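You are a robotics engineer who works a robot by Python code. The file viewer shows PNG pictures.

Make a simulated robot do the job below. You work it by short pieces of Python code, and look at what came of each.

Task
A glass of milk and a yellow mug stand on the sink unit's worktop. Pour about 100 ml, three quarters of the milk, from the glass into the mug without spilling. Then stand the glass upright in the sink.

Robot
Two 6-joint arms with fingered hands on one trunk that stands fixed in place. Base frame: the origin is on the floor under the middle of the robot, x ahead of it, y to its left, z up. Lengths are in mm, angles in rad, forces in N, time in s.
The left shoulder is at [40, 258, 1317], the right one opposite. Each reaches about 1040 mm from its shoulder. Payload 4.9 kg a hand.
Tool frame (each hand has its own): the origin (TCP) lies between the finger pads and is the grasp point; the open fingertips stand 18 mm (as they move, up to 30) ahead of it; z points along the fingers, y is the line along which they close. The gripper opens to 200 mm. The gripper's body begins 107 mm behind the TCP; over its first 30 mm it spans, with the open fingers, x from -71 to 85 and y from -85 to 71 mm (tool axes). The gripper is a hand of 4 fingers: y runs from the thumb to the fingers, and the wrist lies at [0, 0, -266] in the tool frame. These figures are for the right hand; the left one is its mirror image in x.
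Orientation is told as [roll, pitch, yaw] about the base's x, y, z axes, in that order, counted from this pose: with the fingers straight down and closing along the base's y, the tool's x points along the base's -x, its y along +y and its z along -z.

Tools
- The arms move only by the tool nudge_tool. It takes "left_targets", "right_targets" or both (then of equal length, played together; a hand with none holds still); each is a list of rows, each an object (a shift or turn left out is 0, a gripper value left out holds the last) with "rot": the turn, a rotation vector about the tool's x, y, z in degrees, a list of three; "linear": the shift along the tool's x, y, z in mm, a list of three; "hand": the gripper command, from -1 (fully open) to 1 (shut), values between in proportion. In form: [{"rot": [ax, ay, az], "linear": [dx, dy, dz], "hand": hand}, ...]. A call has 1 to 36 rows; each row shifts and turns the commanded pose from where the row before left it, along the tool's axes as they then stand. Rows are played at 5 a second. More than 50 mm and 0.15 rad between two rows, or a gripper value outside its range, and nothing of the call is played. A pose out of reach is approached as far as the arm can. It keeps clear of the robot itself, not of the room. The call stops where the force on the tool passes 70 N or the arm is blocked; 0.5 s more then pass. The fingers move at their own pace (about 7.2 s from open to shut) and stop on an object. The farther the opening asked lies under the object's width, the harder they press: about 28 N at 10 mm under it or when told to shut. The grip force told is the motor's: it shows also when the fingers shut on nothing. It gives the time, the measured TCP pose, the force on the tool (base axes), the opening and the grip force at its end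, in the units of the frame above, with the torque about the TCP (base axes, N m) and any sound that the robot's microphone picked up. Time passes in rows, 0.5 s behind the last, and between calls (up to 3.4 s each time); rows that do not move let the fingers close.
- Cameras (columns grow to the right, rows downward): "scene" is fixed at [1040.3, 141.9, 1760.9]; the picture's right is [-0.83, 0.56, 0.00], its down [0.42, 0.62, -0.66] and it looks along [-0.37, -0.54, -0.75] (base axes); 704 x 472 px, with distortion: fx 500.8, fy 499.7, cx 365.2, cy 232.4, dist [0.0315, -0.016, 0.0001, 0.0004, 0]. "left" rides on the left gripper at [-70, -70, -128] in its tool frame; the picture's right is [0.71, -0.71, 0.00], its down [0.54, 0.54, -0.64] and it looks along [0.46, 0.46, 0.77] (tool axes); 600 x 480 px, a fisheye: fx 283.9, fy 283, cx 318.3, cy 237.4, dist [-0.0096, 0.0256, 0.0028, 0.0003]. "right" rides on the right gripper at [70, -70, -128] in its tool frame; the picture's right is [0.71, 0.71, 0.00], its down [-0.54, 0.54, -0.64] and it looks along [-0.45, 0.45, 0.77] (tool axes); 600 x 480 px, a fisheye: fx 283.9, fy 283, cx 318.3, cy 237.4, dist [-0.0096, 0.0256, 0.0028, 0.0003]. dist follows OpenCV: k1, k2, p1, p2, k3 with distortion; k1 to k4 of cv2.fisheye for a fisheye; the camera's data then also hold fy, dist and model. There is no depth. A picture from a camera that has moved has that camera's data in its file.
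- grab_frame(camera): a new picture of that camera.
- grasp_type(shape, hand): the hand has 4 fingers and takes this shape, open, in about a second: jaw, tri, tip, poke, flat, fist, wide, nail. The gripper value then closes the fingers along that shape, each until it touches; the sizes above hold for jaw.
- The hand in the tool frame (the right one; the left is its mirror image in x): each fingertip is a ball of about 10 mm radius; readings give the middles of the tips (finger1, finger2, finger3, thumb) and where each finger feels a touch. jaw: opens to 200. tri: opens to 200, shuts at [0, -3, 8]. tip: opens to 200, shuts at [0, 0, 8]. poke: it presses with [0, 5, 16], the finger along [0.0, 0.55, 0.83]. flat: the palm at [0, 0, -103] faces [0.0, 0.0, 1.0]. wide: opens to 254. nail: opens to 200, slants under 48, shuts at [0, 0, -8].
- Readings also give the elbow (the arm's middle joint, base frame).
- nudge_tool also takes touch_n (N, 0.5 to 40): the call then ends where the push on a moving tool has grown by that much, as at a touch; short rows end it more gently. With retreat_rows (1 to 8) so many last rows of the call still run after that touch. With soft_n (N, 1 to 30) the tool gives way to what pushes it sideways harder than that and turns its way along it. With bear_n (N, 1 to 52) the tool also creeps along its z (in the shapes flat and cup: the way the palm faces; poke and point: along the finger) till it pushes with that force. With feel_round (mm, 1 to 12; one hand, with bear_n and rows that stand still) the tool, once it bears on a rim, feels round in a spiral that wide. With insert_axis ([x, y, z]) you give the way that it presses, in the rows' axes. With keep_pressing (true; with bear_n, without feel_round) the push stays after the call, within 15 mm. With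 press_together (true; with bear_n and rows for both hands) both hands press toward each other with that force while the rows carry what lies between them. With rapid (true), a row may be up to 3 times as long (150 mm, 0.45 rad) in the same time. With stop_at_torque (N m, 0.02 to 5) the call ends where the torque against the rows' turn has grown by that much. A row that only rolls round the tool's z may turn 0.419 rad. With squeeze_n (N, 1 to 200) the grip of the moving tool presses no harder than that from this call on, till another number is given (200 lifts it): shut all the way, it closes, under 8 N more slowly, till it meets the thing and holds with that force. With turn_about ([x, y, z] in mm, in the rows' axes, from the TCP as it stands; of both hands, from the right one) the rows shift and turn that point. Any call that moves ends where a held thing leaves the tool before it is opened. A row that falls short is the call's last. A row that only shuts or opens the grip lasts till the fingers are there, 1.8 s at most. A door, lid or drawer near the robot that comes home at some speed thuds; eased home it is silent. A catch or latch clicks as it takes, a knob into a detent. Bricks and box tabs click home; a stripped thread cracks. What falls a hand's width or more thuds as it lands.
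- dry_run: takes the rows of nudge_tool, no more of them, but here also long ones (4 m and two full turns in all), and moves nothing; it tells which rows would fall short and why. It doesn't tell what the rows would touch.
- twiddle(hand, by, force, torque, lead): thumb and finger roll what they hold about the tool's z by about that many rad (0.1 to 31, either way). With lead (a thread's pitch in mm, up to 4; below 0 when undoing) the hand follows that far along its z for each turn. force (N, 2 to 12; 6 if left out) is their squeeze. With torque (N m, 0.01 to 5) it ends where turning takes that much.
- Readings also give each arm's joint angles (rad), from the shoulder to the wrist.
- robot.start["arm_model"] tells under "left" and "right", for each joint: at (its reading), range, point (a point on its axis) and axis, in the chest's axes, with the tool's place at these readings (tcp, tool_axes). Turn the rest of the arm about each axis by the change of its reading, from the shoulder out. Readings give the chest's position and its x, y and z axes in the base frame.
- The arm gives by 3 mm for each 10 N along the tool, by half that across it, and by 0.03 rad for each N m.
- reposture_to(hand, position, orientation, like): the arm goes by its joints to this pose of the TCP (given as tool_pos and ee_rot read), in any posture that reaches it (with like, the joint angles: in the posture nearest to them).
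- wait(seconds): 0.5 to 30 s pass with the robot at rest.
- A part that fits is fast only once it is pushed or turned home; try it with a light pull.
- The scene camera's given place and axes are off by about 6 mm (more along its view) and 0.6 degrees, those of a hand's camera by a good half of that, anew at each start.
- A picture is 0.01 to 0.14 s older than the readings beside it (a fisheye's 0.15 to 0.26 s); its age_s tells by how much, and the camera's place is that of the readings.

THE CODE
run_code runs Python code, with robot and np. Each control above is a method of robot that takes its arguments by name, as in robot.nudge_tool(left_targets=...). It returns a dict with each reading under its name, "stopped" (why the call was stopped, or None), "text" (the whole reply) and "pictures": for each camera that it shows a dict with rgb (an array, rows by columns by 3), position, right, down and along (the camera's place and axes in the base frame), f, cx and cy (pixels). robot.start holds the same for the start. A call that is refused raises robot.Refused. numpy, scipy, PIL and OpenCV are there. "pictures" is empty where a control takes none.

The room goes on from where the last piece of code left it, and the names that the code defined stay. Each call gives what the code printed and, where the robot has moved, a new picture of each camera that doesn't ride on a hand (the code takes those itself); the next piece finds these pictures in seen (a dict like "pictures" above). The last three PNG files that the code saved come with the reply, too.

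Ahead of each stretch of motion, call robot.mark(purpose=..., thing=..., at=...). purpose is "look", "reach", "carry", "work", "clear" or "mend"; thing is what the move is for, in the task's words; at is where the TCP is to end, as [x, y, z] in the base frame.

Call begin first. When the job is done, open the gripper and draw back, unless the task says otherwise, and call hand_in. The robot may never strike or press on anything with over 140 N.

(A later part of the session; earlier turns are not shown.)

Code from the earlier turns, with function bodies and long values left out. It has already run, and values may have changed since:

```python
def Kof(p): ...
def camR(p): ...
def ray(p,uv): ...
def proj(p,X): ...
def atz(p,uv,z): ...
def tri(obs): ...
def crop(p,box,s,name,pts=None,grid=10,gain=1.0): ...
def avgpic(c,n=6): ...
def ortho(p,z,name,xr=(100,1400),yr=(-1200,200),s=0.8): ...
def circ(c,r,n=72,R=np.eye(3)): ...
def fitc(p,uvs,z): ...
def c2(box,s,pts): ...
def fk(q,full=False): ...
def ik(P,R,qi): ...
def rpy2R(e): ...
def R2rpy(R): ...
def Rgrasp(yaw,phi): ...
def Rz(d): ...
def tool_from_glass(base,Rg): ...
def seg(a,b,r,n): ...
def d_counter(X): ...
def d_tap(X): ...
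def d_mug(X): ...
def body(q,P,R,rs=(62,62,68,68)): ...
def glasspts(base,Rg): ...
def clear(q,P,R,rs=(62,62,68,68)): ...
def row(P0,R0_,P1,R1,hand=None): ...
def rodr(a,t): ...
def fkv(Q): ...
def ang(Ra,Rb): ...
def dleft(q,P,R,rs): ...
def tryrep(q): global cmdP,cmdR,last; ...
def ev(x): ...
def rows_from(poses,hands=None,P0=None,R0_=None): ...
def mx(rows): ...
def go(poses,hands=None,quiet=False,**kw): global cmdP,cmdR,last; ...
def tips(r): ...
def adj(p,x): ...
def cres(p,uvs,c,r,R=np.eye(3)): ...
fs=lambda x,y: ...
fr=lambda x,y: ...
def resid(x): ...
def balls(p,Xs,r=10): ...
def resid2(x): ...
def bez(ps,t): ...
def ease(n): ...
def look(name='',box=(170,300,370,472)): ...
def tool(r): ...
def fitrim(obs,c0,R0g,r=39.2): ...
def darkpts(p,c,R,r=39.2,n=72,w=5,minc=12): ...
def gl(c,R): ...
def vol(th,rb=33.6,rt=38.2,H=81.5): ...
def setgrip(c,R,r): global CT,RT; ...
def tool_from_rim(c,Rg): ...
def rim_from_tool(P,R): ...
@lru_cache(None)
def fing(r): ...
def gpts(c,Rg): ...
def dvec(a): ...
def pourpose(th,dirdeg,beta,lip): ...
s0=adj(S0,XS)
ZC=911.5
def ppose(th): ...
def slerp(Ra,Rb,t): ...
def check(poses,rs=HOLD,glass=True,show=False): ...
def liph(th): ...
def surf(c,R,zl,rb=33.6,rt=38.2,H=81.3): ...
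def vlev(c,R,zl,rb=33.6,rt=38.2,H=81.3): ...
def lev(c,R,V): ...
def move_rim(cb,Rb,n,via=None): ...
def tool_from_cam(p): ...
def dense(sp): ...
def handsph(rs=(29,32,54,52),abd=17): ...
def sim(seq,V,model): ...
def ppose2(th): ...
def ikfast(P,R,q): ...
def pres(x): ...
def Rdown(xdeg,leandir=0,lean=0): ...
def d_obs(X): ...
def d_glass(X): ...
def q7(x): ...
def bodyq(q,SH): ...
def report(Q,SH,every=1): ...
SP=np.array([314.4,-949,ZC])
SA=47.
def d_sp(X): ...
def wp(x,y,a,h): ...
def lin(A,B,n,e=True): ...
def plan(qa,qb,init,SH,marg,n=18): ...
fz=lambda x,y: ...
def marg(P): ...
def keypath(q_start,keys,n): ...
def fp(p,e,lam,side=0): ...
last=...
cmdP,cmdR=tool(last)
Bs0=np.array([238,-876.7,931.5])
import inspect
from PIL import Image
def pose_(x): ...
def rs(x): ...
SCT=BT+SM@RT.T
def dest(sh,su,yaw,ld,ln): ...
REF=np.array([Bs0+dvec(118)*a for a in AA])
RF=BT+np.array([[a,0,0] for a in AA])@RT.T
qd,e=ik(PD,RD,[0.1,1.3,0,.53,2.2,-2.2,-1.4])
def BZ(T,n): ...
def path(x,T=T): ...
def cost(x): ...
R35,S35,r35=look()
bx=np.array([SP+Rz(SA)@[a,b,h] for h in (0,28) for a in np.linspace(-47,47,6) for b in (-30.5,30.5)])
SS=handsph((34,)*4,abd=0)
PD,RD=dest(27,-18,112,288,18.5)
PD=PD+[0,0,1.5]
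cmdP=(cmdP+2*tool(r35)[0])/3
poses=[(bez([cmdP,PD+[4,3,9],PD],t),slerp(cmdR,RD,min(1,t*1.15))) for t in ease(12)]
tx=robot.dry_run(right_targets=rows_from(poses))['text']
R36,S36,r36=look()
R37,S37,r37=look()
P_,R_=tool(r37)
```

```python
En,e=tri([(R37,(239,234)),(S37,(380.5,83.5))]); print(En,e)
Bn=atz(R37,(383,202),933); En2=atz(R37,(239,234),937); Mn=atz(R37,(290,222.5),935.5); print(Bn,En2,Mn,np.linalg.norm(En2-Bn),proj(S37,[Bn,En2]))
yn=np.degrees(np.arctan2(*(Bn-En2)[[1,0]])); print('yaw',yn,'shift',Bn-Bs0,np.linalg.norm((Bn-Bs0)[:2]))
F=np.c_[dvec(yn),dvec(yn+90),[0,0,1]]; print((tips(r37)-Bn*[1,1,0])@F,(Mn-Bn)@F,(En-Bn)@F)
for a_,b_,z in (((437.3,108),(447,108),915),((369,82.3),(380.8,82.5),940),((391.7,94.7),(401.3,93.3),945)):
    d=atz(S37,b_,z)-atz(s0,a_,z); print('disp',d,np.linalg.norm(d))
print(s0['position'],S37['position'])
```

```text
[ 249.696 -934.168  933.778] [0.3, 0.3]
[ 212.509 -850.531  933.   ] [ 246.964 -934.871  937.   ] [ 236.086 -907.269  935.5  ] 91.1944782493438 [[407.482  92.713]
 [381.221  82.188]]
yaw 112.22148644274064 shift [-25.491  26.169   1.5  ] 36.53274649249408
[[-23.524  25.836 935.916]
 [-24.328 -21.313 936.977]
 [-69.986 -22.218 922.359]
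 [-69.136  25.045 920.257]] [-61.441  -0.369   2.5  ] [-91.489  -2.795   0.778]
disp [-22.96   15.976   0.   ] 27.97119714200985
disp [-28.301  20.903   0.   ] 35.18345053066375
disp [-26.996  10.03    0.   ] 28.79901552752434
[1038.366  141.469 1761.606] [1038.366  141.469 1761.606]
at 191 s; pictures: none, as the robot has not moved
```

```python
cmdP,cmdR=tool(r37); cmdP=cmdP-[0,0,.5]
q0,_=ik(cmdP,cmdR,np.array(last['right_joint angles']))
mT=np.array([-17,-16.3,8]); m0=cmdP+cmdR@mT
def upk(dz,fw,ld,ln,yaw=112):
    R=Rdown(45+yaw,ld,ln); return m0+F@[fw,-2,dz]-R@mT,R
K1=upk(14,-.5,290,19.3); K2=upk(42,-1,295,20)
keys=[K1,K2,((275,-868,1010),Rdown(45+106,312,20)),((385,-765,1040),Rdown(45+92,335,17))]
for k in keys: print(k[0],ik(np.array(k[0],float),k[1],q0))
Q=keypath(q0,keys,30); poses=[fk(q) for q in Q]
HC=np.array([Bn+(En2-Bn)*t for t in np.linspace(0,.9,20)]); HR=np.interp(np.linspace(0,.9,20),[0,.25,.6,.9],[6,7,11,11])
PL=np.array([Bn+F@[0,b,h] for b in np.linspace(-35,35,15) for h in (0,6,12)])
op=48; hands=[]
for q,(P,R) in zip(Q,poses):
    if P[2]>982: op=min(op+5.6,140)
    hands.append(0.52 if P[2]<=982 else -0.4)
    SS=handsph((op/2+10,)*4,abd=0); _,_,X,rad=bodyq(q,SS)
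    print(P.round(),q.round(2),round(op),[round((fn(X)-rad).min()) for fn in (d_counter,d_tap,d_obs,d_sp)],round((np.linalg.norm(X[:,None]-HC[None],axis=2)-HR-rad[:,None]).min(),1),round((np.linalg.norm(X[:,None]-PL[None],axis=2)-rad[:,None]).min(),1))
print(mx(rows_from(poses)),robot.dry_run(right_targets=rows_from(poses))['text'])
```

```text
[ 231.478 -897.163  950.066] (array([-0.68 ,  0.76 ,  0.   ,  0.035,  1.373, -2.161, -1.89 ]), np.float64(273.29456250130056))
[ 232.067 -897.666  978.312] (array([-0.6  ,  0.76 ,  0.   ,  0.035,  1.285, -1.997, -2.007]), np.float64(273.86303456542777))
(275, -868, 1010) (array([-0.474,  0.76 ,  0.   ,  0.035,  1.182, -1.812, -2.032]), np.float64(224.3124831361998))
(385, -765, 1040) (array([-0.327,  0.76 ,  0.   ,  0.035,  1.282, -1.825, -1.733]), np.float64(99.01444092000999))
key short [ 231.478 -897.163  950.066] 273.29456213173466
key short [ 232.067 -897.666  978.312] 273.86303481411557
key short (275, -868, 1010) 224.31248329058167
key short (385, -765, 1040) 99.0144409246392
[ 380. -433. 1291.] [ 0.04  1.37  0.    0.53  2.26 -2.17 -1.44] 54 [363, 311, 556, 541] 522.6 503.4
[ 387. -438. 1285.] [ 0.02  1.36  0.    0.52  2.24 -2.18 -1.44] 59 [356, 301, 547, 531] 514.4 494.8
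[ 397. -447. 1273.] [-0.01  1.34  0.    0.5   2.21 -2.19 -1.45] 65 [344, 284, 533, 516] 502.0 481.7
[ 409. -460. 1257.] [-0.06  1.3   0.    0.48  2.18 -2.2  -1.46] 70 [327, 262, 514, 496] 485.1 463.9
[ 422. -476. 1235.] [-0.11  1.27  0.    0.44  2.13 -2.22 -1.47] 76 [304, 235, 490, 470] 463.6 441.3
[ 435. -495. 1207.] [-0.17  1.22  0.    0.41  2.08 -2.24 -1.49] 82 [275, 205, 463, 438] 437.3 413.8
[ 445. -517. 1173.] [-0.24  1.17  0.    0.37  2.02 -2.27 -1.51] 87 [240, 175, 434, 402] 406.2 381.3
[ 451. -542. 1134.] [-0.32  1.12  0.    0.32  1.95 -2.29 -1.53] 93 [199, 146, 403, 361] 370.4 344.1
[ 450. -569. 1092.] [-0.39  1.06  0.    0.28  1.88 -2.31 -1.56] 98 [154, 120, 371, 316] 330.6 303.2
[ 442. -597. 1048.] [-0.47  1.    0.    0.23  1.81 -2.32 -1.58] 104 [108, 102, 336, 269] 288.2 259.7
[ 427. -625. 1006.] [-0.54  0.95  0.    0.19  1.73 -2.33 -1.62] 110 [63, 105, 304, 223] 245.0 215.7
[ 407. -651.  968.] [-0.6   0.9   0.    0.15  1.66 -2.33 -1.65] 110 [26, 105, 279, 182] 204.6 175.0
[ 383. -674.  937.] [-0.65  0.85  0.    0.11  1.59 -2.32 -1.7 ] 110 [10, 102, 261, 148] 168.1 138.7
[ 360. -693.  916.] [-0.68  0.81  0.    0.08  1.52 -2.3  -1.74] 110 [-1, 103, 248, 123] 137.9 109.1
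[ 342. -708.  905.] [-0.7   0.78  0.    0.05  1.46 -2.26 -1.8 ] 110 [-10, 105, 240, 107] 115.7 87.4
[ 330. -717.  904.] [-0.69  0.76  0.    0.04  1.4  -2.2  -1.86] 110 [-8, 106, 235, 99] 102.8 74.3
[ 326. -720.  916.] [-0.66  0.76  0.    0.03  1.35 -2.12 -1.92] 110 [4, 102, 232, 97] 101.1 71.4
[ 329. -719.  935.] [-0.62  0.76  0.    0.03  1.3  -2.04 -1.98] 110 [7, 96, 230, 102] 105.3 76.6
[ 334. -718.  956.] [-0.57  0.76  0.    0.04  1.26 -1.95 -2.03] 110 [14, 92, 230, 112] 113.6 83.9
[ 338. -717.  974.] [-0.53  0.76  0.    0.04  1.22 -1.88 -2.05] 110 [28, 88, 232, 121] 123.2 93.4
[ 344. -715.  989.] [-0.49  0.76  0.    0.04  1.19 -1.83 -2.04] 115 [44, 86, 235, 128] 132.0 102.7
[ 351. -713. 1001.] [-0.46  0.76  0.    0.03  1.18 -1.8  -2.02] 121 [58, 85, 238, 136] 141.1 112.3
[ 358. -709. 1010.] [-0.43  0.76  0.    0.03  1.19 -1.79 -1.97] 126 [66, 85, 243, 144] 149.8 121.4
[ 366. -705. 1018.] [-0.4   0.76  0.    0.03  1.2  -1.79 -1.92] 132 [74, 87, 247, 151] 157.7 129.6
[ 373. -702. 1024.] [-0.38  0.76  0.    0.03  1.22 -1.79 -1.87] 138 [81, 89, 250, 157] 164.5 136.7
[ 380. -698. 1029.] [-0.36  0.76  0.    0.03  1.24 -1.8  -1.83] 140 [87, 91, 252, 163] 171.1 143.3
[ 385. -695. 1034.] [-0.35  0.76  0.    0.03  1.26 -1.81 -1.79] 140 [93, 93, 253, 169] 177.0 149.3
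[ 389. -693. 1037.] [-0.34  0.76  0.    0.03  1.27 -1.82 -1.76] 140 [98, 95, 254, 173] 181.4 153.7
[ 392. -692. 1039.] [-0.33  0.76  0.    0.03  1.28 -1.82 -1.74] 140 [100, 96, 255, 176] 184.3 156.6
[ 393. -691. 1040.] [-0.33  0.76  0.    0.03  1.28 -1.83 -1.73] 140 [101, 97, 255, 177] 185.2 157.6
(np.float64(604.1), np.float64(0.32)) right hand would fall short: row 1, 2, 3, 4, 5, 6, 7, 8, 9, 10, 11, 12, 13, 14, 15, 16, 17, 18, 19, 20, 21, 22, 23, 24, 25, 26, 27, 28, 29, 30 (row 1: the arm is stretched; short by 593.0 mm and 0.314 rad; another posture of the arm reaches the last pose)
right fingertips at the last pose, as now bent (base frame): [[366.0, -669.0, 1037.0], [412.0, -666.0, 1023.0], [416.0, -714.0, 1027.0], [370.0, -716.0, 1040.0]]
at 191 s; pictures: scene
```

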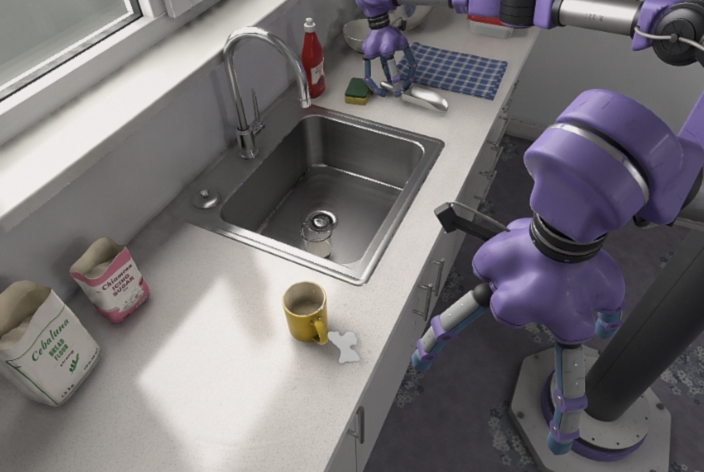

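```python
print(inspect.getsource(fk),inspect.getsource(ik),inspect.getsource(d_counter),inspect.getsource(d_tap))
q0=np.array(robot.start['arm_model']['right']['at'])
print(fk(np.array(last['right_joint angles']))[0],last['right_tool_pos'])
```

```text
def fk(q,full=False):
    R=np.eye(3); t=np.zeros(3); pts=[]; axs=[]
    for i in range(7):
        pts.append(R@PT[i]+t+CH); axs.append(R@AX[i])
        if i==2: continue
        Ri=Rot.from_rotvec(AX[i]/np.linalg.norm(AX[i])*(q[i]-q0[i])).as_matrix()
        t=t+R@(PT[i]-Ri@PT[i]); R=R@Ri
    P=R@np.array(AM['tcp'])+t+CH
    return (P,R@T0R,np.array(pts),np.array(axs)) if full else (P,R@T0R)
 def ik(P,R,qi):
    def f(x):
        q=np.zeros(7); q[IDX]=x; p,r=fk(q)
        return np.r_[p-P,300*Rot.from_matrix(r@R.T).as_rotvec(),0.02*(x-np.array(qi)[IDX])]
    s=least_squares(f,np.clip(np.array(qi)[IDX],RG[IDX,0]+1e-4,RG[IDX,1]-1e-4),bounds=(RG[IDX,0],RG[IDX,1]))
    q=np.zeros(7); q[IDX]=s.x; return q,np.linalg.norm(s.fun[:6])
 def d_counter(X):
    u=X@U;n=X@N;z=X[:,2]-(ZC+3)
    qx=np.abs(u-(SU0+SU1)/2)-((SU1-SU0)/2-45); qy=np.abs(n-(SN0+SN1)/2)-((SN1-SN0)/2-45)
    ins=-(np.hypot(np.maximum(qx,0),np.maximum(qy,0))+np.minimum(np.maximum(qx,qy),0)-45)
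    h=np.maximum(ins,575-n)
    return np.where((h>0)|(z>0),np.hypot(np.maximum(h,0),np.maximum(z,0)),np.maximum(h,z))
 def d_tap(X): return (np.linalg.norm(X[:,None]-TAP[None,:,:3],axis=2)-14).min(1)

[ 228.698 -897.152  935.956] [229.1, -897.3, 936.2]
at 191 s; pictures: none, as the robot has not moved
```

```python
qs,_=ik(cmdP,cmdR,np.array(last['right_joint angles']))
def show(keys,n=30):
    for k in keys: print(k[0],ik(np.array(k[0],float),k[1],qs))
    Q=keypath(qs,keys,n); poses=[fk(q) for q in Q]
    op=48; hands=[]
    for q,(P,R) in zip(Q,poses):
        if P[2]>982: op=min(op+5.6,140)
        hands.append(0.52 if P[2]<=982 else -0.4)
        SS=handsph((op/2+10,)*4,abd=0); _,_,X,rad=bodyq(q,SS)
        print(P.round(),q.round(2),round(op),[round((fn(X)-rad).min()) for fn in (d_counter,d_tap,d_obs,d_sp)],round((np.linalg.norm(X[:,None]-HC[None],axis=2)-HR-rad[:,None]).min(),1),round((np.linalg.norm(X[:,None]-PL[None],axis=2)-rad[:,None]).min(),1))
    print(mx(rows_from(poses)),robot.dry_run(right_targets=rows_from(poses))['text'])
    return poses,hands
poses,hands=show(keys)
```

```text
[ 231.478 -897.163  950.066] (array([ 0.205,  1.354,  0.   ,  0.498,  2.18 , -2.285, -1.371]), np.float64(5.951170446963012e-06))
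[ 232.067 -897.666  978.312] (array([ 0.28 ,  1.367,  0.   ,  0.508,  2.182, -2.407, -1.276]), np.float64(8.690727184332798e-06))
(275, -868, 1010) (array([ 0.187,  1.408,  0.   ,  0.752,  2.323, -2.504, -0.88 ]), np.float64(8.67512662804534e-06))
(385, -765, 1040) (array([ 0.332,  1.288,  0.   ,  1.163,  2.491, -2.862,  0.082]), np.float64(0.9445029514108578))
key short (385, -765, 1040) 0.9445029514070754
[ 229. -897.  936.] [ 0.06  1.38  0.    0.54  2.26 -2.17 -1.43] 48 [1, 351, 101, -1] 2.3 11.2
[ 229. -897.  938.] [ 0.07  1.38  0.    0.53  2.25 -2.18 -1.43] 48 [2, 351, 101, 0] 2.0 12.2
[ 230. -897.  940.] [ 0.1   1.37  0.    0.52  2.23 -2.2  -1.41] 48 [4, 350, 100, 1] 1.8 13.4
[ 231. -897.  943.] [ 0.14  1.36  0.    0.51  2.21 -2.23 -1.4 ] 48 [8, 348, 99, 2] 1.8 15.1
[ 231. -897.  947.] [ 0.18  1.36  0.    0.5   2.19 -2.26 -1.38] 48 [12, 347, 98, 5] 2.2 16.9
[ 232. -897.  952.] [ 0.22  1.35  0.    0.5   2.17 -2.3  -1.36] 48 [17, 346, 98, 8] 3.2 19.2
[ 231. -897.  959.] [ 0.25  1.35  0.    0.49  2.17 -2.33 -1.34] 48 [23, 345, 99, 12] 5.4 22.8
[ 231. -898.  966.] [ 0.27  1.36  0.    0.49  2.17 -2.37 -1.32] 48 [31, 344, 100, 19] 9.3 28.1
[ 232. -898.  975.] [ 0.28  1.36  0.    0.5   2.18 -2.4  -1.29] 48 [39, 342, 101, 26] 15.1 34.5
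[ 234. -897.  983.] [ 0.28  1.37  0.    0.52  2.19 -2.42 -1.25] 54 [46, 336, 101, 31] 22.1 40.3
[ 238. -896.  991.] [ 0.27  1.38  0.    0.55  2.21 -2.44 -1.2 ] 59 [52, 328, 100, 37] 27.1 45.7
[ 245. -892.  998.] [ 0.25  1.39  0.    0.59  2.24 -2.46 -1.14] 65 [57, 317, 99, 39] 31.1 51.0
[ 253. -887. 1003.] [ 0.23  1.4   0.    0.64  2.26 -2.47 -1.06] 70 [60, 301, 97, 40] 34.4 57.1
[ 263. -879. 1007.] [ 0.21  1.4   0.    0.69  2.29 -2.49 -0.98] 76 [62, 284, 98, 40] 37.7 62.0
[ 274. -869. 1010.] [ 0.19  1.41  0.    0.75  2.32 -2.5  -0.89] 82 [63, 265, 100, 40] 41.4 65.0
[ 284. -859. 1012.] [ 0.18  1.41  0.    0.8   2.34 -2.52 -0.8 ] 87 [63, 246, 101, 41] 46.0 68.1
[ 294. -847. 1013.] [ 0.18  1.4   0.    0.84  2.37 -2.55 -0.71] 93 [62, 228, 103, 46] 51.7 71.2
[ 304. -836. 1015.] [ 0.18  1.4   0.    0.89  2.39 -2.58 -0.62] 98 [61, 210, 108, 53] 58.3 68.6
[ 314. -825. 1016.] [ 0.19  1.39  0.    0.93  2.4  -2.61 -0.53] 104 [62, 194, 113, 63] 66.3 68.3
[ 324. -815. 1018.] [ 0.2   1.38  0.    0.97  2.42 -2.64 -0.44] 110 [63, 178, 119, 73] 75.1 70.3
[ 333. -806. 1020.] [ 0.22  1.36  0.    1.    2.43 -2.67 -0.35] 115 [64, 164, 126, 81] 84.2 74.2
[ 342. -798. 1023.] [ 0.24  1.35  0.    1.03  2.44 -2.71 -0.27] 121 [66, 151, 134, 85] 93.2 79.4
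[ 351. -790. 1026.] [ 0.26  1.34  0.    1.06  2.46 -2.74 -0.2 ] 126 [69, 140, 141, 90] 101.8 85.4
[ 359. -784. 1029.] [ 0.27  1.33  0.    1.09  2.46 -2.77 -0.13] 132 [71, 130, 148, 95] 109.9 91.6
[ 366. -778. 1031.] [ 0.29  1.32  0.    1.11  2.47 -2.8  -0.07] 138 [75, 122, 154, 100] 117.0 97.5
[ 372. -773. 1034.] [ 0.3   1.31  0.    1.13  2.48 -2.82 -0.02] 140 [79, 116, 160, 105] 124.1 103.4
[ 377. -770. 1036.] [ 0.32  1.3   0.    1.14  2.48 -2.84  0.03] 140 [83, 111, 165, 109] 130.6 108.8
[ 381. -767. 1038.] [ 0.33  1.29  0.    1.15  2.49 -2.85  0.06] 140 [86, 108, 168, 113] 135.5 113.0
[ 384. -765. 1039.] [ 0.33  1.29  0.    1.16  2.49 -2.86  0.08] 140 [88, 106, 170, 115] 138.5 115.6
[ 384. -765. 1040.] [ 0.33  1.29  0.    1.16  2.49 -2.86  0.08] 140 [89, 105, 171, 116] 139.6 116.5
(np.float64(15.3), np.float64(0.033)) every row is in reach
right fingertips at the last pose, as now bent (base frame): [[359.0, -741.0, 1041.0], [406.0, -739.0, 1029.0], [407.0, -786.0, 1022.0], [361.0, -788.0, 1035.0]]
at 191 s; pictures: scene
```

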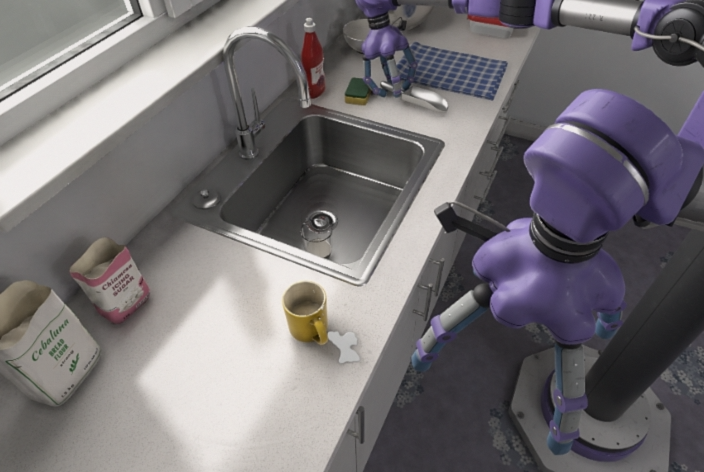

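```python
Q=keypath(qs,[K1,K2,(K2[0]+[3,1,9],Rdown(45+111,298,20.2))],11); poses=[fk(q) for q in Q]
tx=robot.dry_run(right_targets=rows_from(poses))['text']; print(tx,np.max(Q,0),[P.round().tolist() for P,R in poses])
if tx.startswith('every row') and np.max(Q,0)[1]<1.4:
    robot.mark(purpose='clear',thing='scoop',at=poses[-1][0].tolist())
    r=go(poses,0.52)
R38,S38,r38=look()
crop(R38,(0,0,600,480),2,'a.png',grid=50); crop(S38,(335,45,465,125),9,'c.png',grid=10)
```

```text
every row is in reach
right fingertips at the last pose, as now bent (base frame): [[204.0, -881.0, 988.0], [248.0, -864.0, 986.0], [264.0, -906.0, 970.0], [220.0, -923.0, 972.0]] [ 0.316  1.377  0.     0.533  2.257 -2.177 -1.21 ] [[229.0, -897.0, 937.0], [230.0, -897.0, 940.0], [231.0, -897.0, 944.0], [231.0, -897.0, 950.0], [232.0, -897.0, 958.0], [232.0, -898.0, 968.0], [232.0, -898.0, 975.0], [233.0, -897.0, 981.0], [234.0, -897.0, 985.0], [235.0, -897.0, 987.0], [235.0, -897.0, 987.0]]
time: 193.4
right_tool_pos: [235.2, -895.8, 987.0]
right_ee_rot: [0.226, 0.272, -0.383]
right_wrist_force: [0.5, 0.0, 0.3]
right_ft_torque: [0.02, 0.01, -0.01]
right_gripper_width: 48.4
right_finger_force: 0.1
right_shape: jaw
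right_fingertips: [[34.2, 0.8, 7.8], [0.4, 33.7, 7.8], [-34.0, 0.3, 7.4], [0.2, -34.5, 9.0]]
right_joint angles: [0.293, 1.37, 0.0, 0.527, 2.187, -2.443, -1.222]
right_elbow: [92.5, -624.3, 1255.5]
right joints allow a turn about the tool's z of: [4.189, -1.745]
stopped None err [ 0.133  0.866 -0.312] [ 0.089 -0.257  0.228]
at 193 s; pictures: scene, a.png, c.png
```

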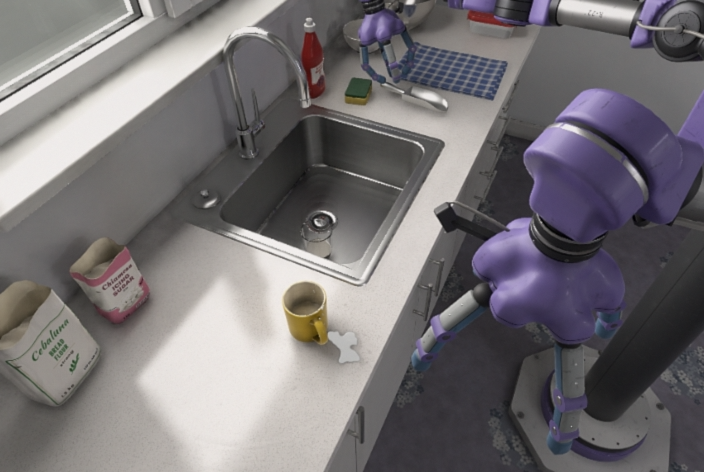

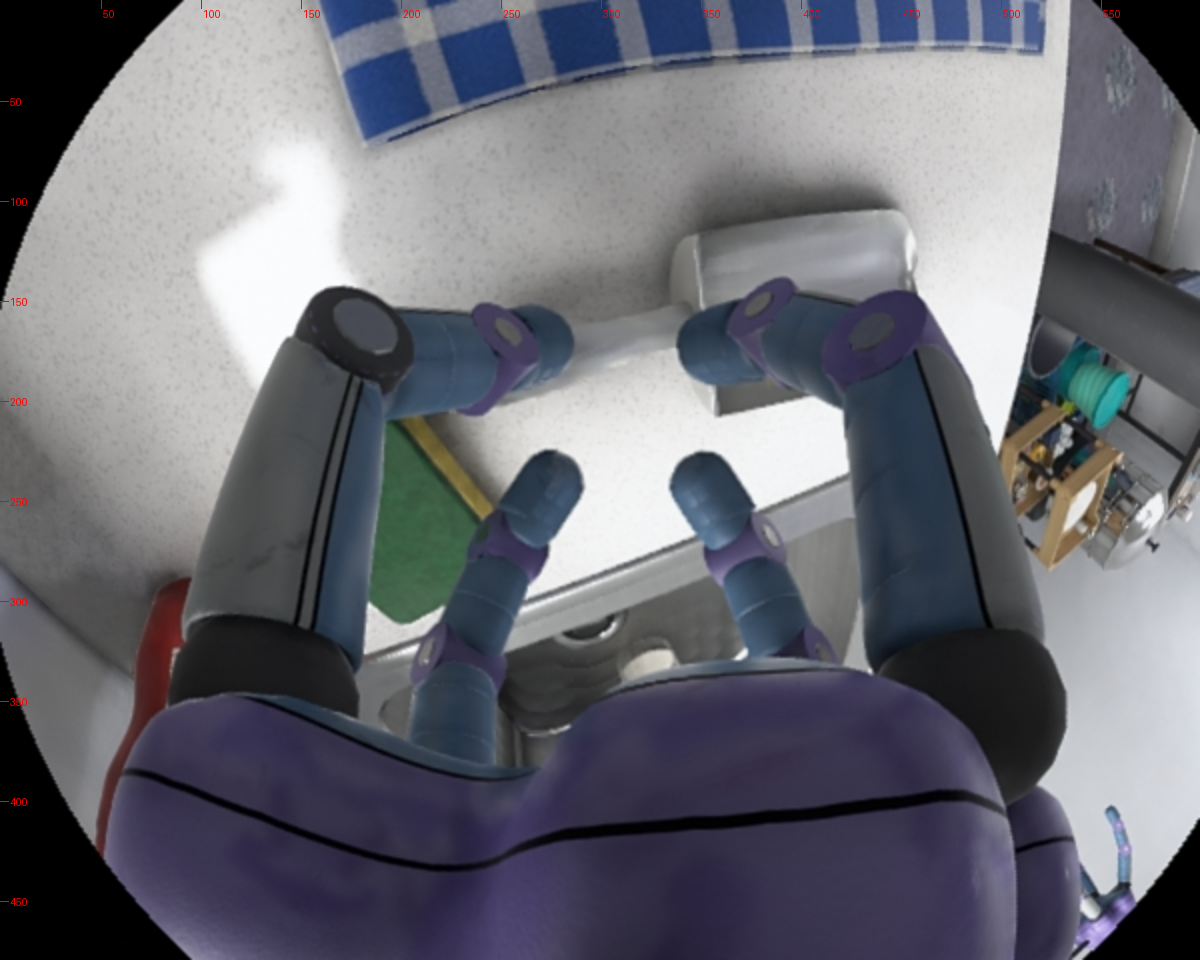

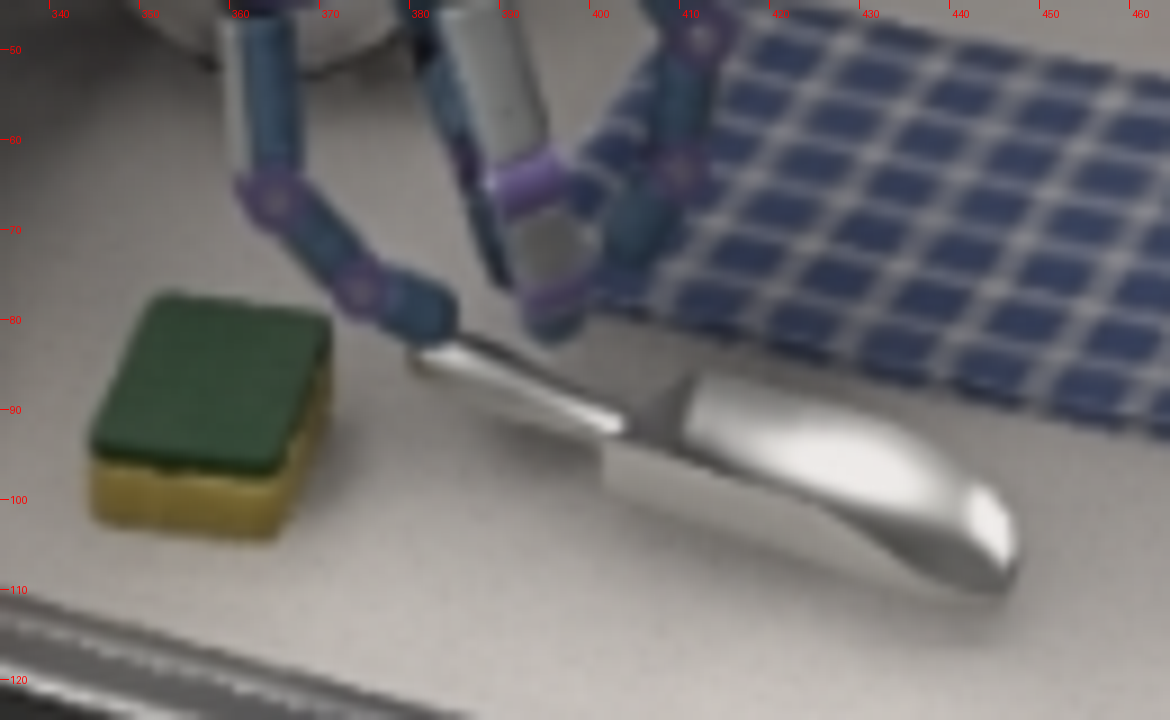

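```python
qs,_=ik(cmdP,cmdR,np.array(last['right_joint angles']))
keys=[((285,-866,1014),Rdown(45+107,310,20.5)),((385,-768,1035),Rdown(45+98,326,16))]
poses,hands=show(keys,17)
Qc=keypath(qs,keys,17)
if np.max(Qc,0)[1]<1.41 and np.min(Qc,0)[5]>-2.82 and np.linalg.norm(poses[0][0]-cmdP)<10 and robot.dry_run(right_targets=rows_from(poses))['text'].startswith('every row'):
    robot.mark(purpose='clear',thing='scoop',at=poses[-1][0].tolist())
    r=go(poses,[.52,.52]+[-.3]*15)
R39,S39,r39=look()
crop(S39,(250,170,400,380),5,'a.png',grid=10)
Image.fromarray(np.vstack([s0['rgb'][:140,270:560],S39['rgb'][:140,270:560]]).astype(np.uint8)).resize((1160,1120),Image.BICUBIC).save('b.png')
crop(R39,(0,0,600,480),2,'c.png',grid=50)
```

```text
(285, -866, 1014) (array([ 0.368,  1.339,  0.   ,  0.705,  2.273, -2.661, -0.801]), np.float64(3.643301381988819e-06))
(385, -768, 1035) (array([ 0.3  ,  1.313,  0.   ,  1.14 ,  2.415, -2.701, -0.182]), np.float64(1.1873874795941631e-05))
[ 236. -896.  988.] [ 0.32  1.36  0.    0.53  2.18 -2.46 -1.2 ] 54 [50, 331, 100, 35] 25.2 44.1
[ 240. -893.  990.] [ 0.32  1.36  0.    0.54  2.18 -2.48 -1.17] 59 [51, 325, 99, 35] 25.1 44.6
[ 246. -889.  993.] [ 0.33  1.36  0.    0.56  2.2  -2.51 -1.12] 65 [52, 316, 97, 36] 25.7 47.4
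[ 253. -885.  998.] [ 0.34  1.35  0.    0.59  2.21 -2.55 -1.05] 70 [55, 305, 95, 36] 27.6 52.9
[ 262. -879. 1003.] [ 0.35  1.35  0.    0.62  2.23 -2.59 -0.98] 76 [58, 290, 94, 37] 31.5 57.9
[ 273. -873. 1008.] [ 0.36  1.34  0.    0.66  2.25 -2.63 -0.89] 82 [61, 274, 95, 38] 37.6 63.7
[ 285. -866. 1014.] [ 0.37  1.34  0.    0.7   2.27 -2.66 -0.8 ] 87 [65, 256, 94, 42] 45.6 69.7
[ 298. -858. 1019.] [ 0.37  1.33  0.    0.76  2.29 -2.69 -0.71] 93 [69, 236, 93, 50] 55.4 75.5
[ 313. -848. 1024.] [ 0.37  1.33  0.    0.81  2.32 -2.71 -0.62] 98 [72, 216, 95, 61] 66.5 83.2
[ 328. -837. 1027.] [ 0.36  1.33  0.    0.87  2.34 -2.71 -0.54] 104 [75, 195, 100, 73] 78.8 89.1
[ 342. -825. 1030.] [ 0.35  1.32  0.    0.93  2.35 -2.72 -0.45] 110 [78, 176, 109, 76] 91.4 93.3
[ 354. -811. 1032.] [ 0.34  1.32  0.    0.98  2.37 -2.72 -0.38] 115 [79, 158, 120, 81] 103.2 97.9
[ 365. -798. 1033.] [ 0.33  1.32  0.    1.04  2.39 -2.71 -0.31] 121 [80, 143, 132, 87] 113.8 102.7
[ 374. -786. 1034.] [ 0.32  1.32  0.    1.08  2.4  -2.71 -0.26] 126 [82, 131, 144, 93] 122.7 107.0
[ 380. -777. 1035.] [ 0.31  1.31  0.    1.11  2.41 -2.7  -0.22] 132 [85, 122, 154, 99] 129.1 110.3
[ 384. -770. 1035.] [ 0.3   1.31  0.    1.13  2.41 -2.7  -0.19] 138 [86, 117, 161, 102] 132.4 112.1
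[ 385. -768. 1035.] [ 0.3   1.31  0.    1.14  2.42 -2.7  -0.18] 140 [87, 115, 163, 103] 133.4 112.6
(np.float64(19.1), np.float64(0.031)) every row is in reach
right fingertips at the last pose, as now bent (base frame): [[357.0, -747.0, 1036.0], [404.0, -739.0, 1027.0], [409.0, -786.0, 1018.0], [363.0, -793.0, 1026.0]]
time: 197.2
right_tool_pos: [386.5, -767.8, 1034.3]
right_ee_rot: [-0.008, 0.284, -0.644]
right_wrist_force: [0.5, -0.2, -0.3]
right_ft_torque: [0.01, -0.01, 0.03]
right_gripper_width: 128.7
right_finger_force: 0.0
right_shape: jaw
right_fingertips: [[74.3, 0.0, 7.9], [-0.2, 74.2, 8.2], [-74.3, -0.2, 7.8], [-0.6, -75.1, 8.2]]
right_joint angles: [0.311, 1.306, 0.0, 1.133, 2.428, -2.724, -0.169]
right_elbow: [99.1, -617.1, 1235.2]
right joints allow a turn about the tool's z of: [3.142, -2.793]
stopped None err [ 1.5  0.2 -0.7] [0.485 0.003 0.111]
at 197 s; pictures: scene, a.png, b.png, c.png
```

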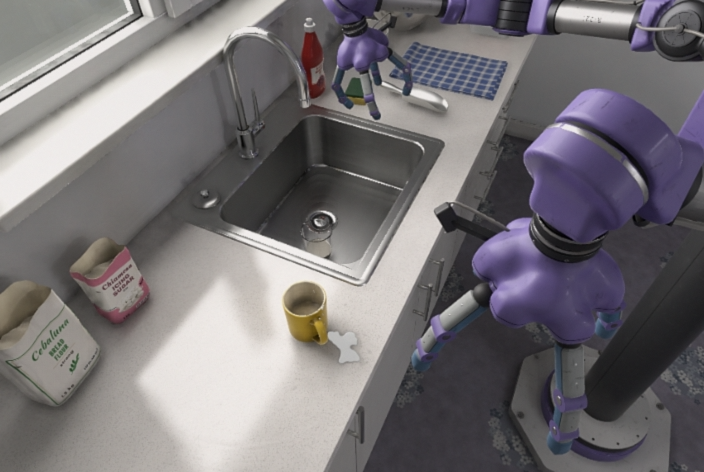

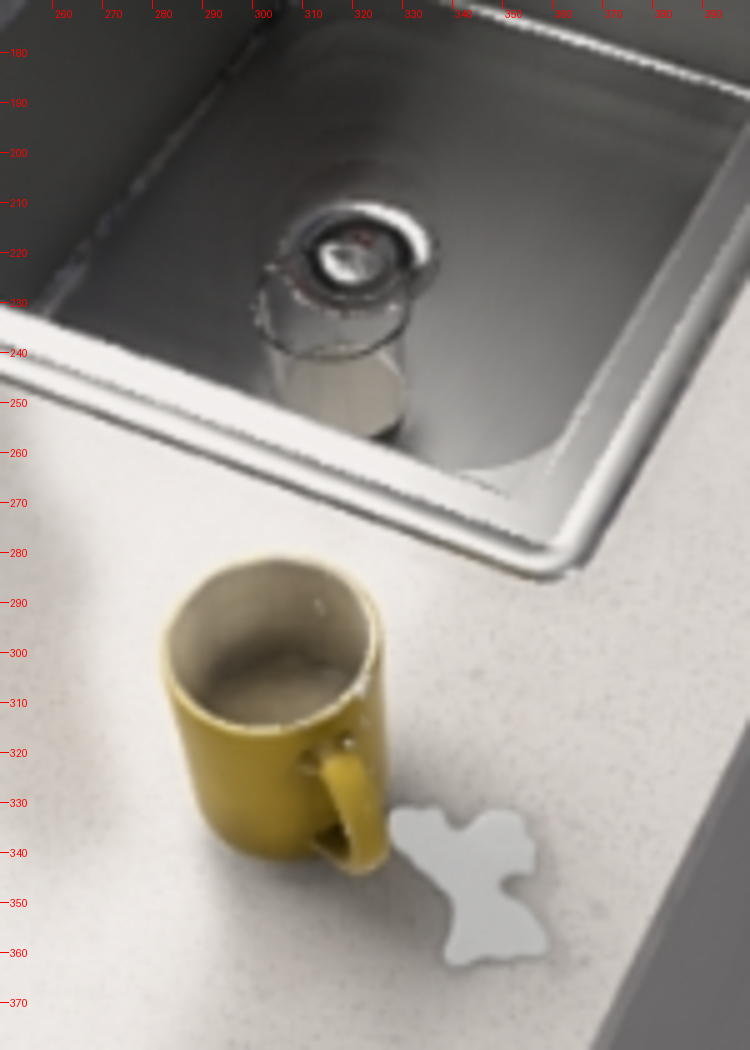

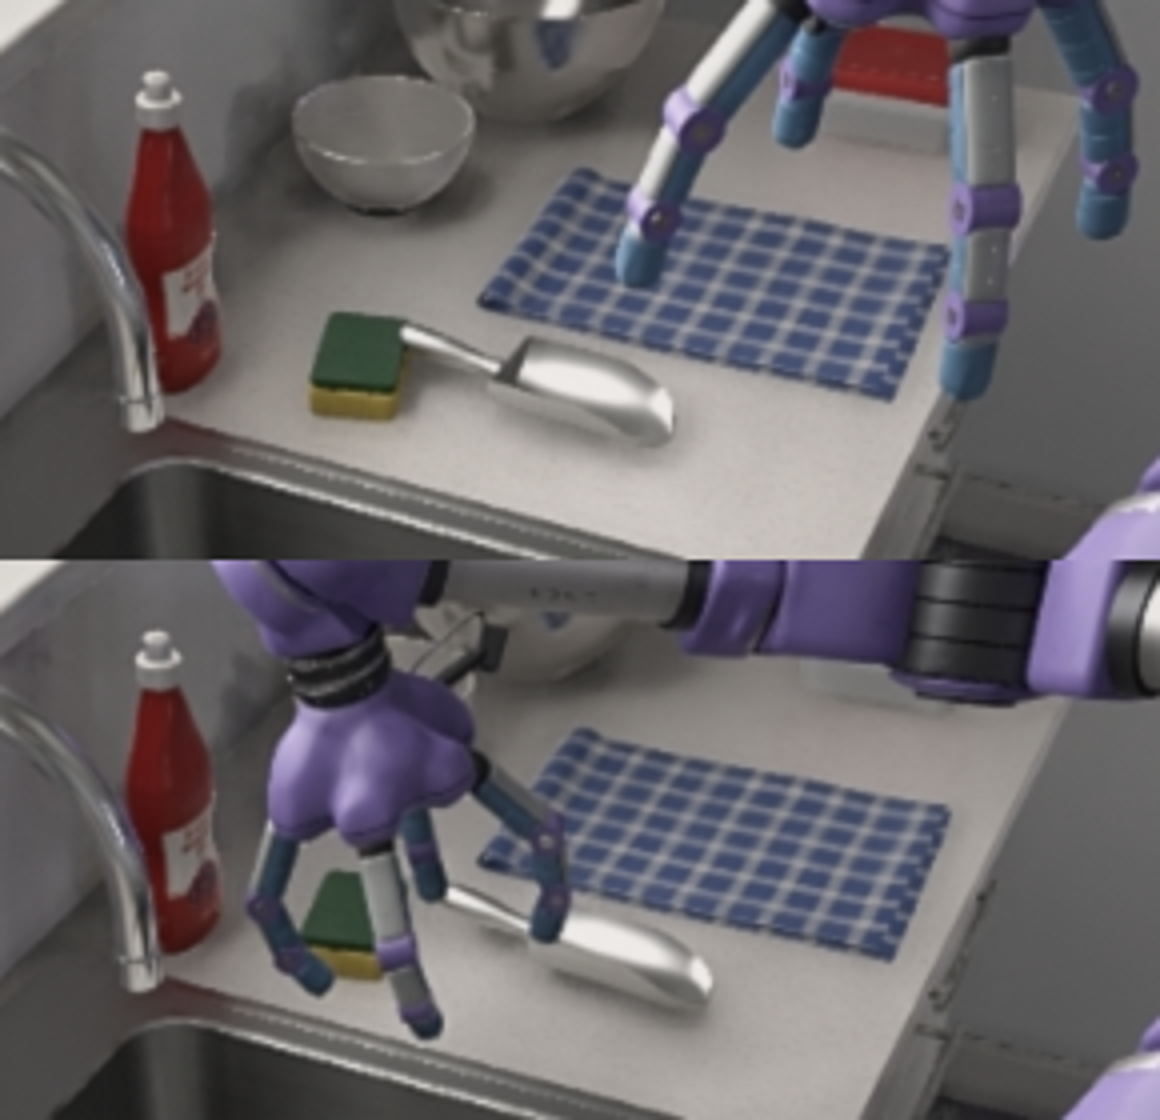

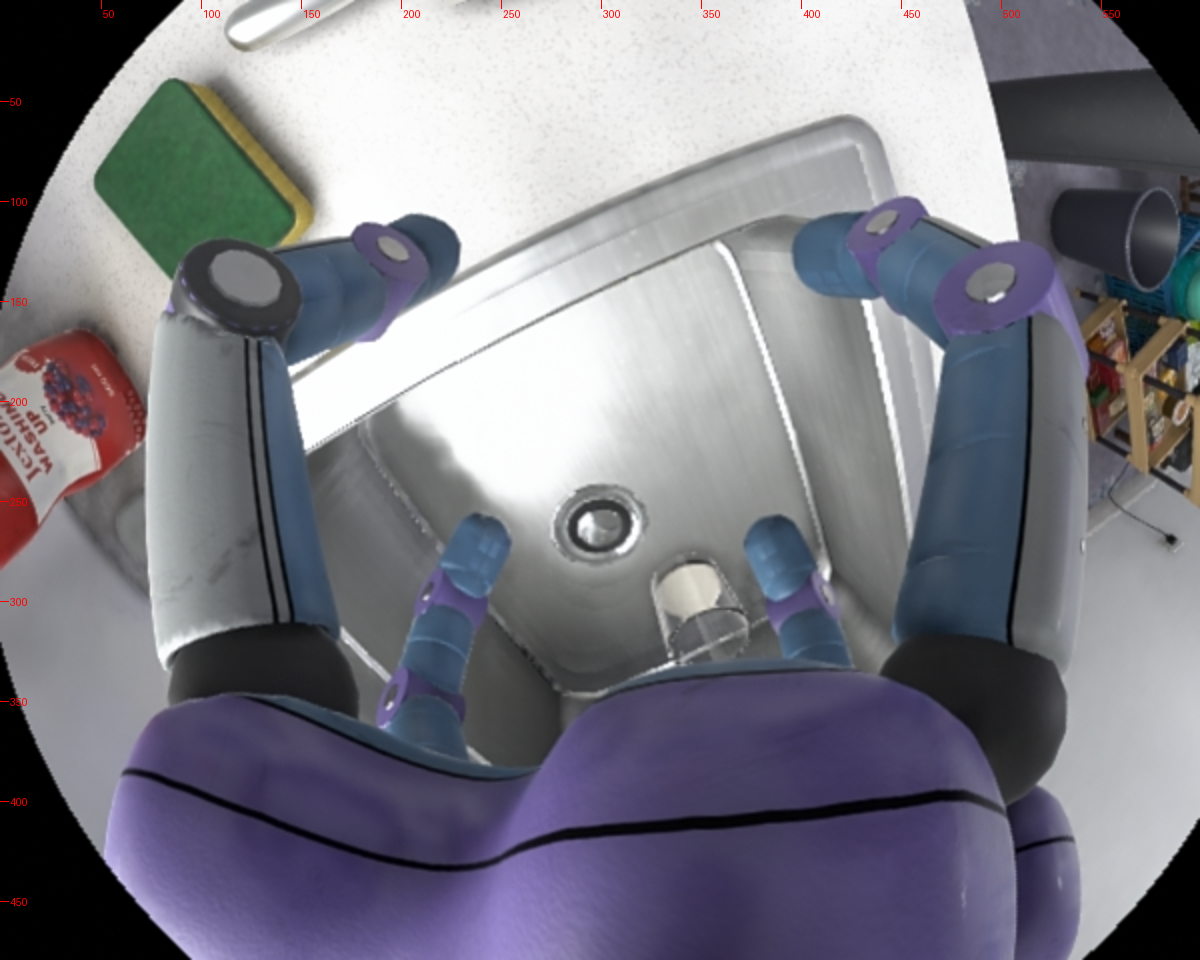

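Request:
hand_in()

```text
Handed in.
```

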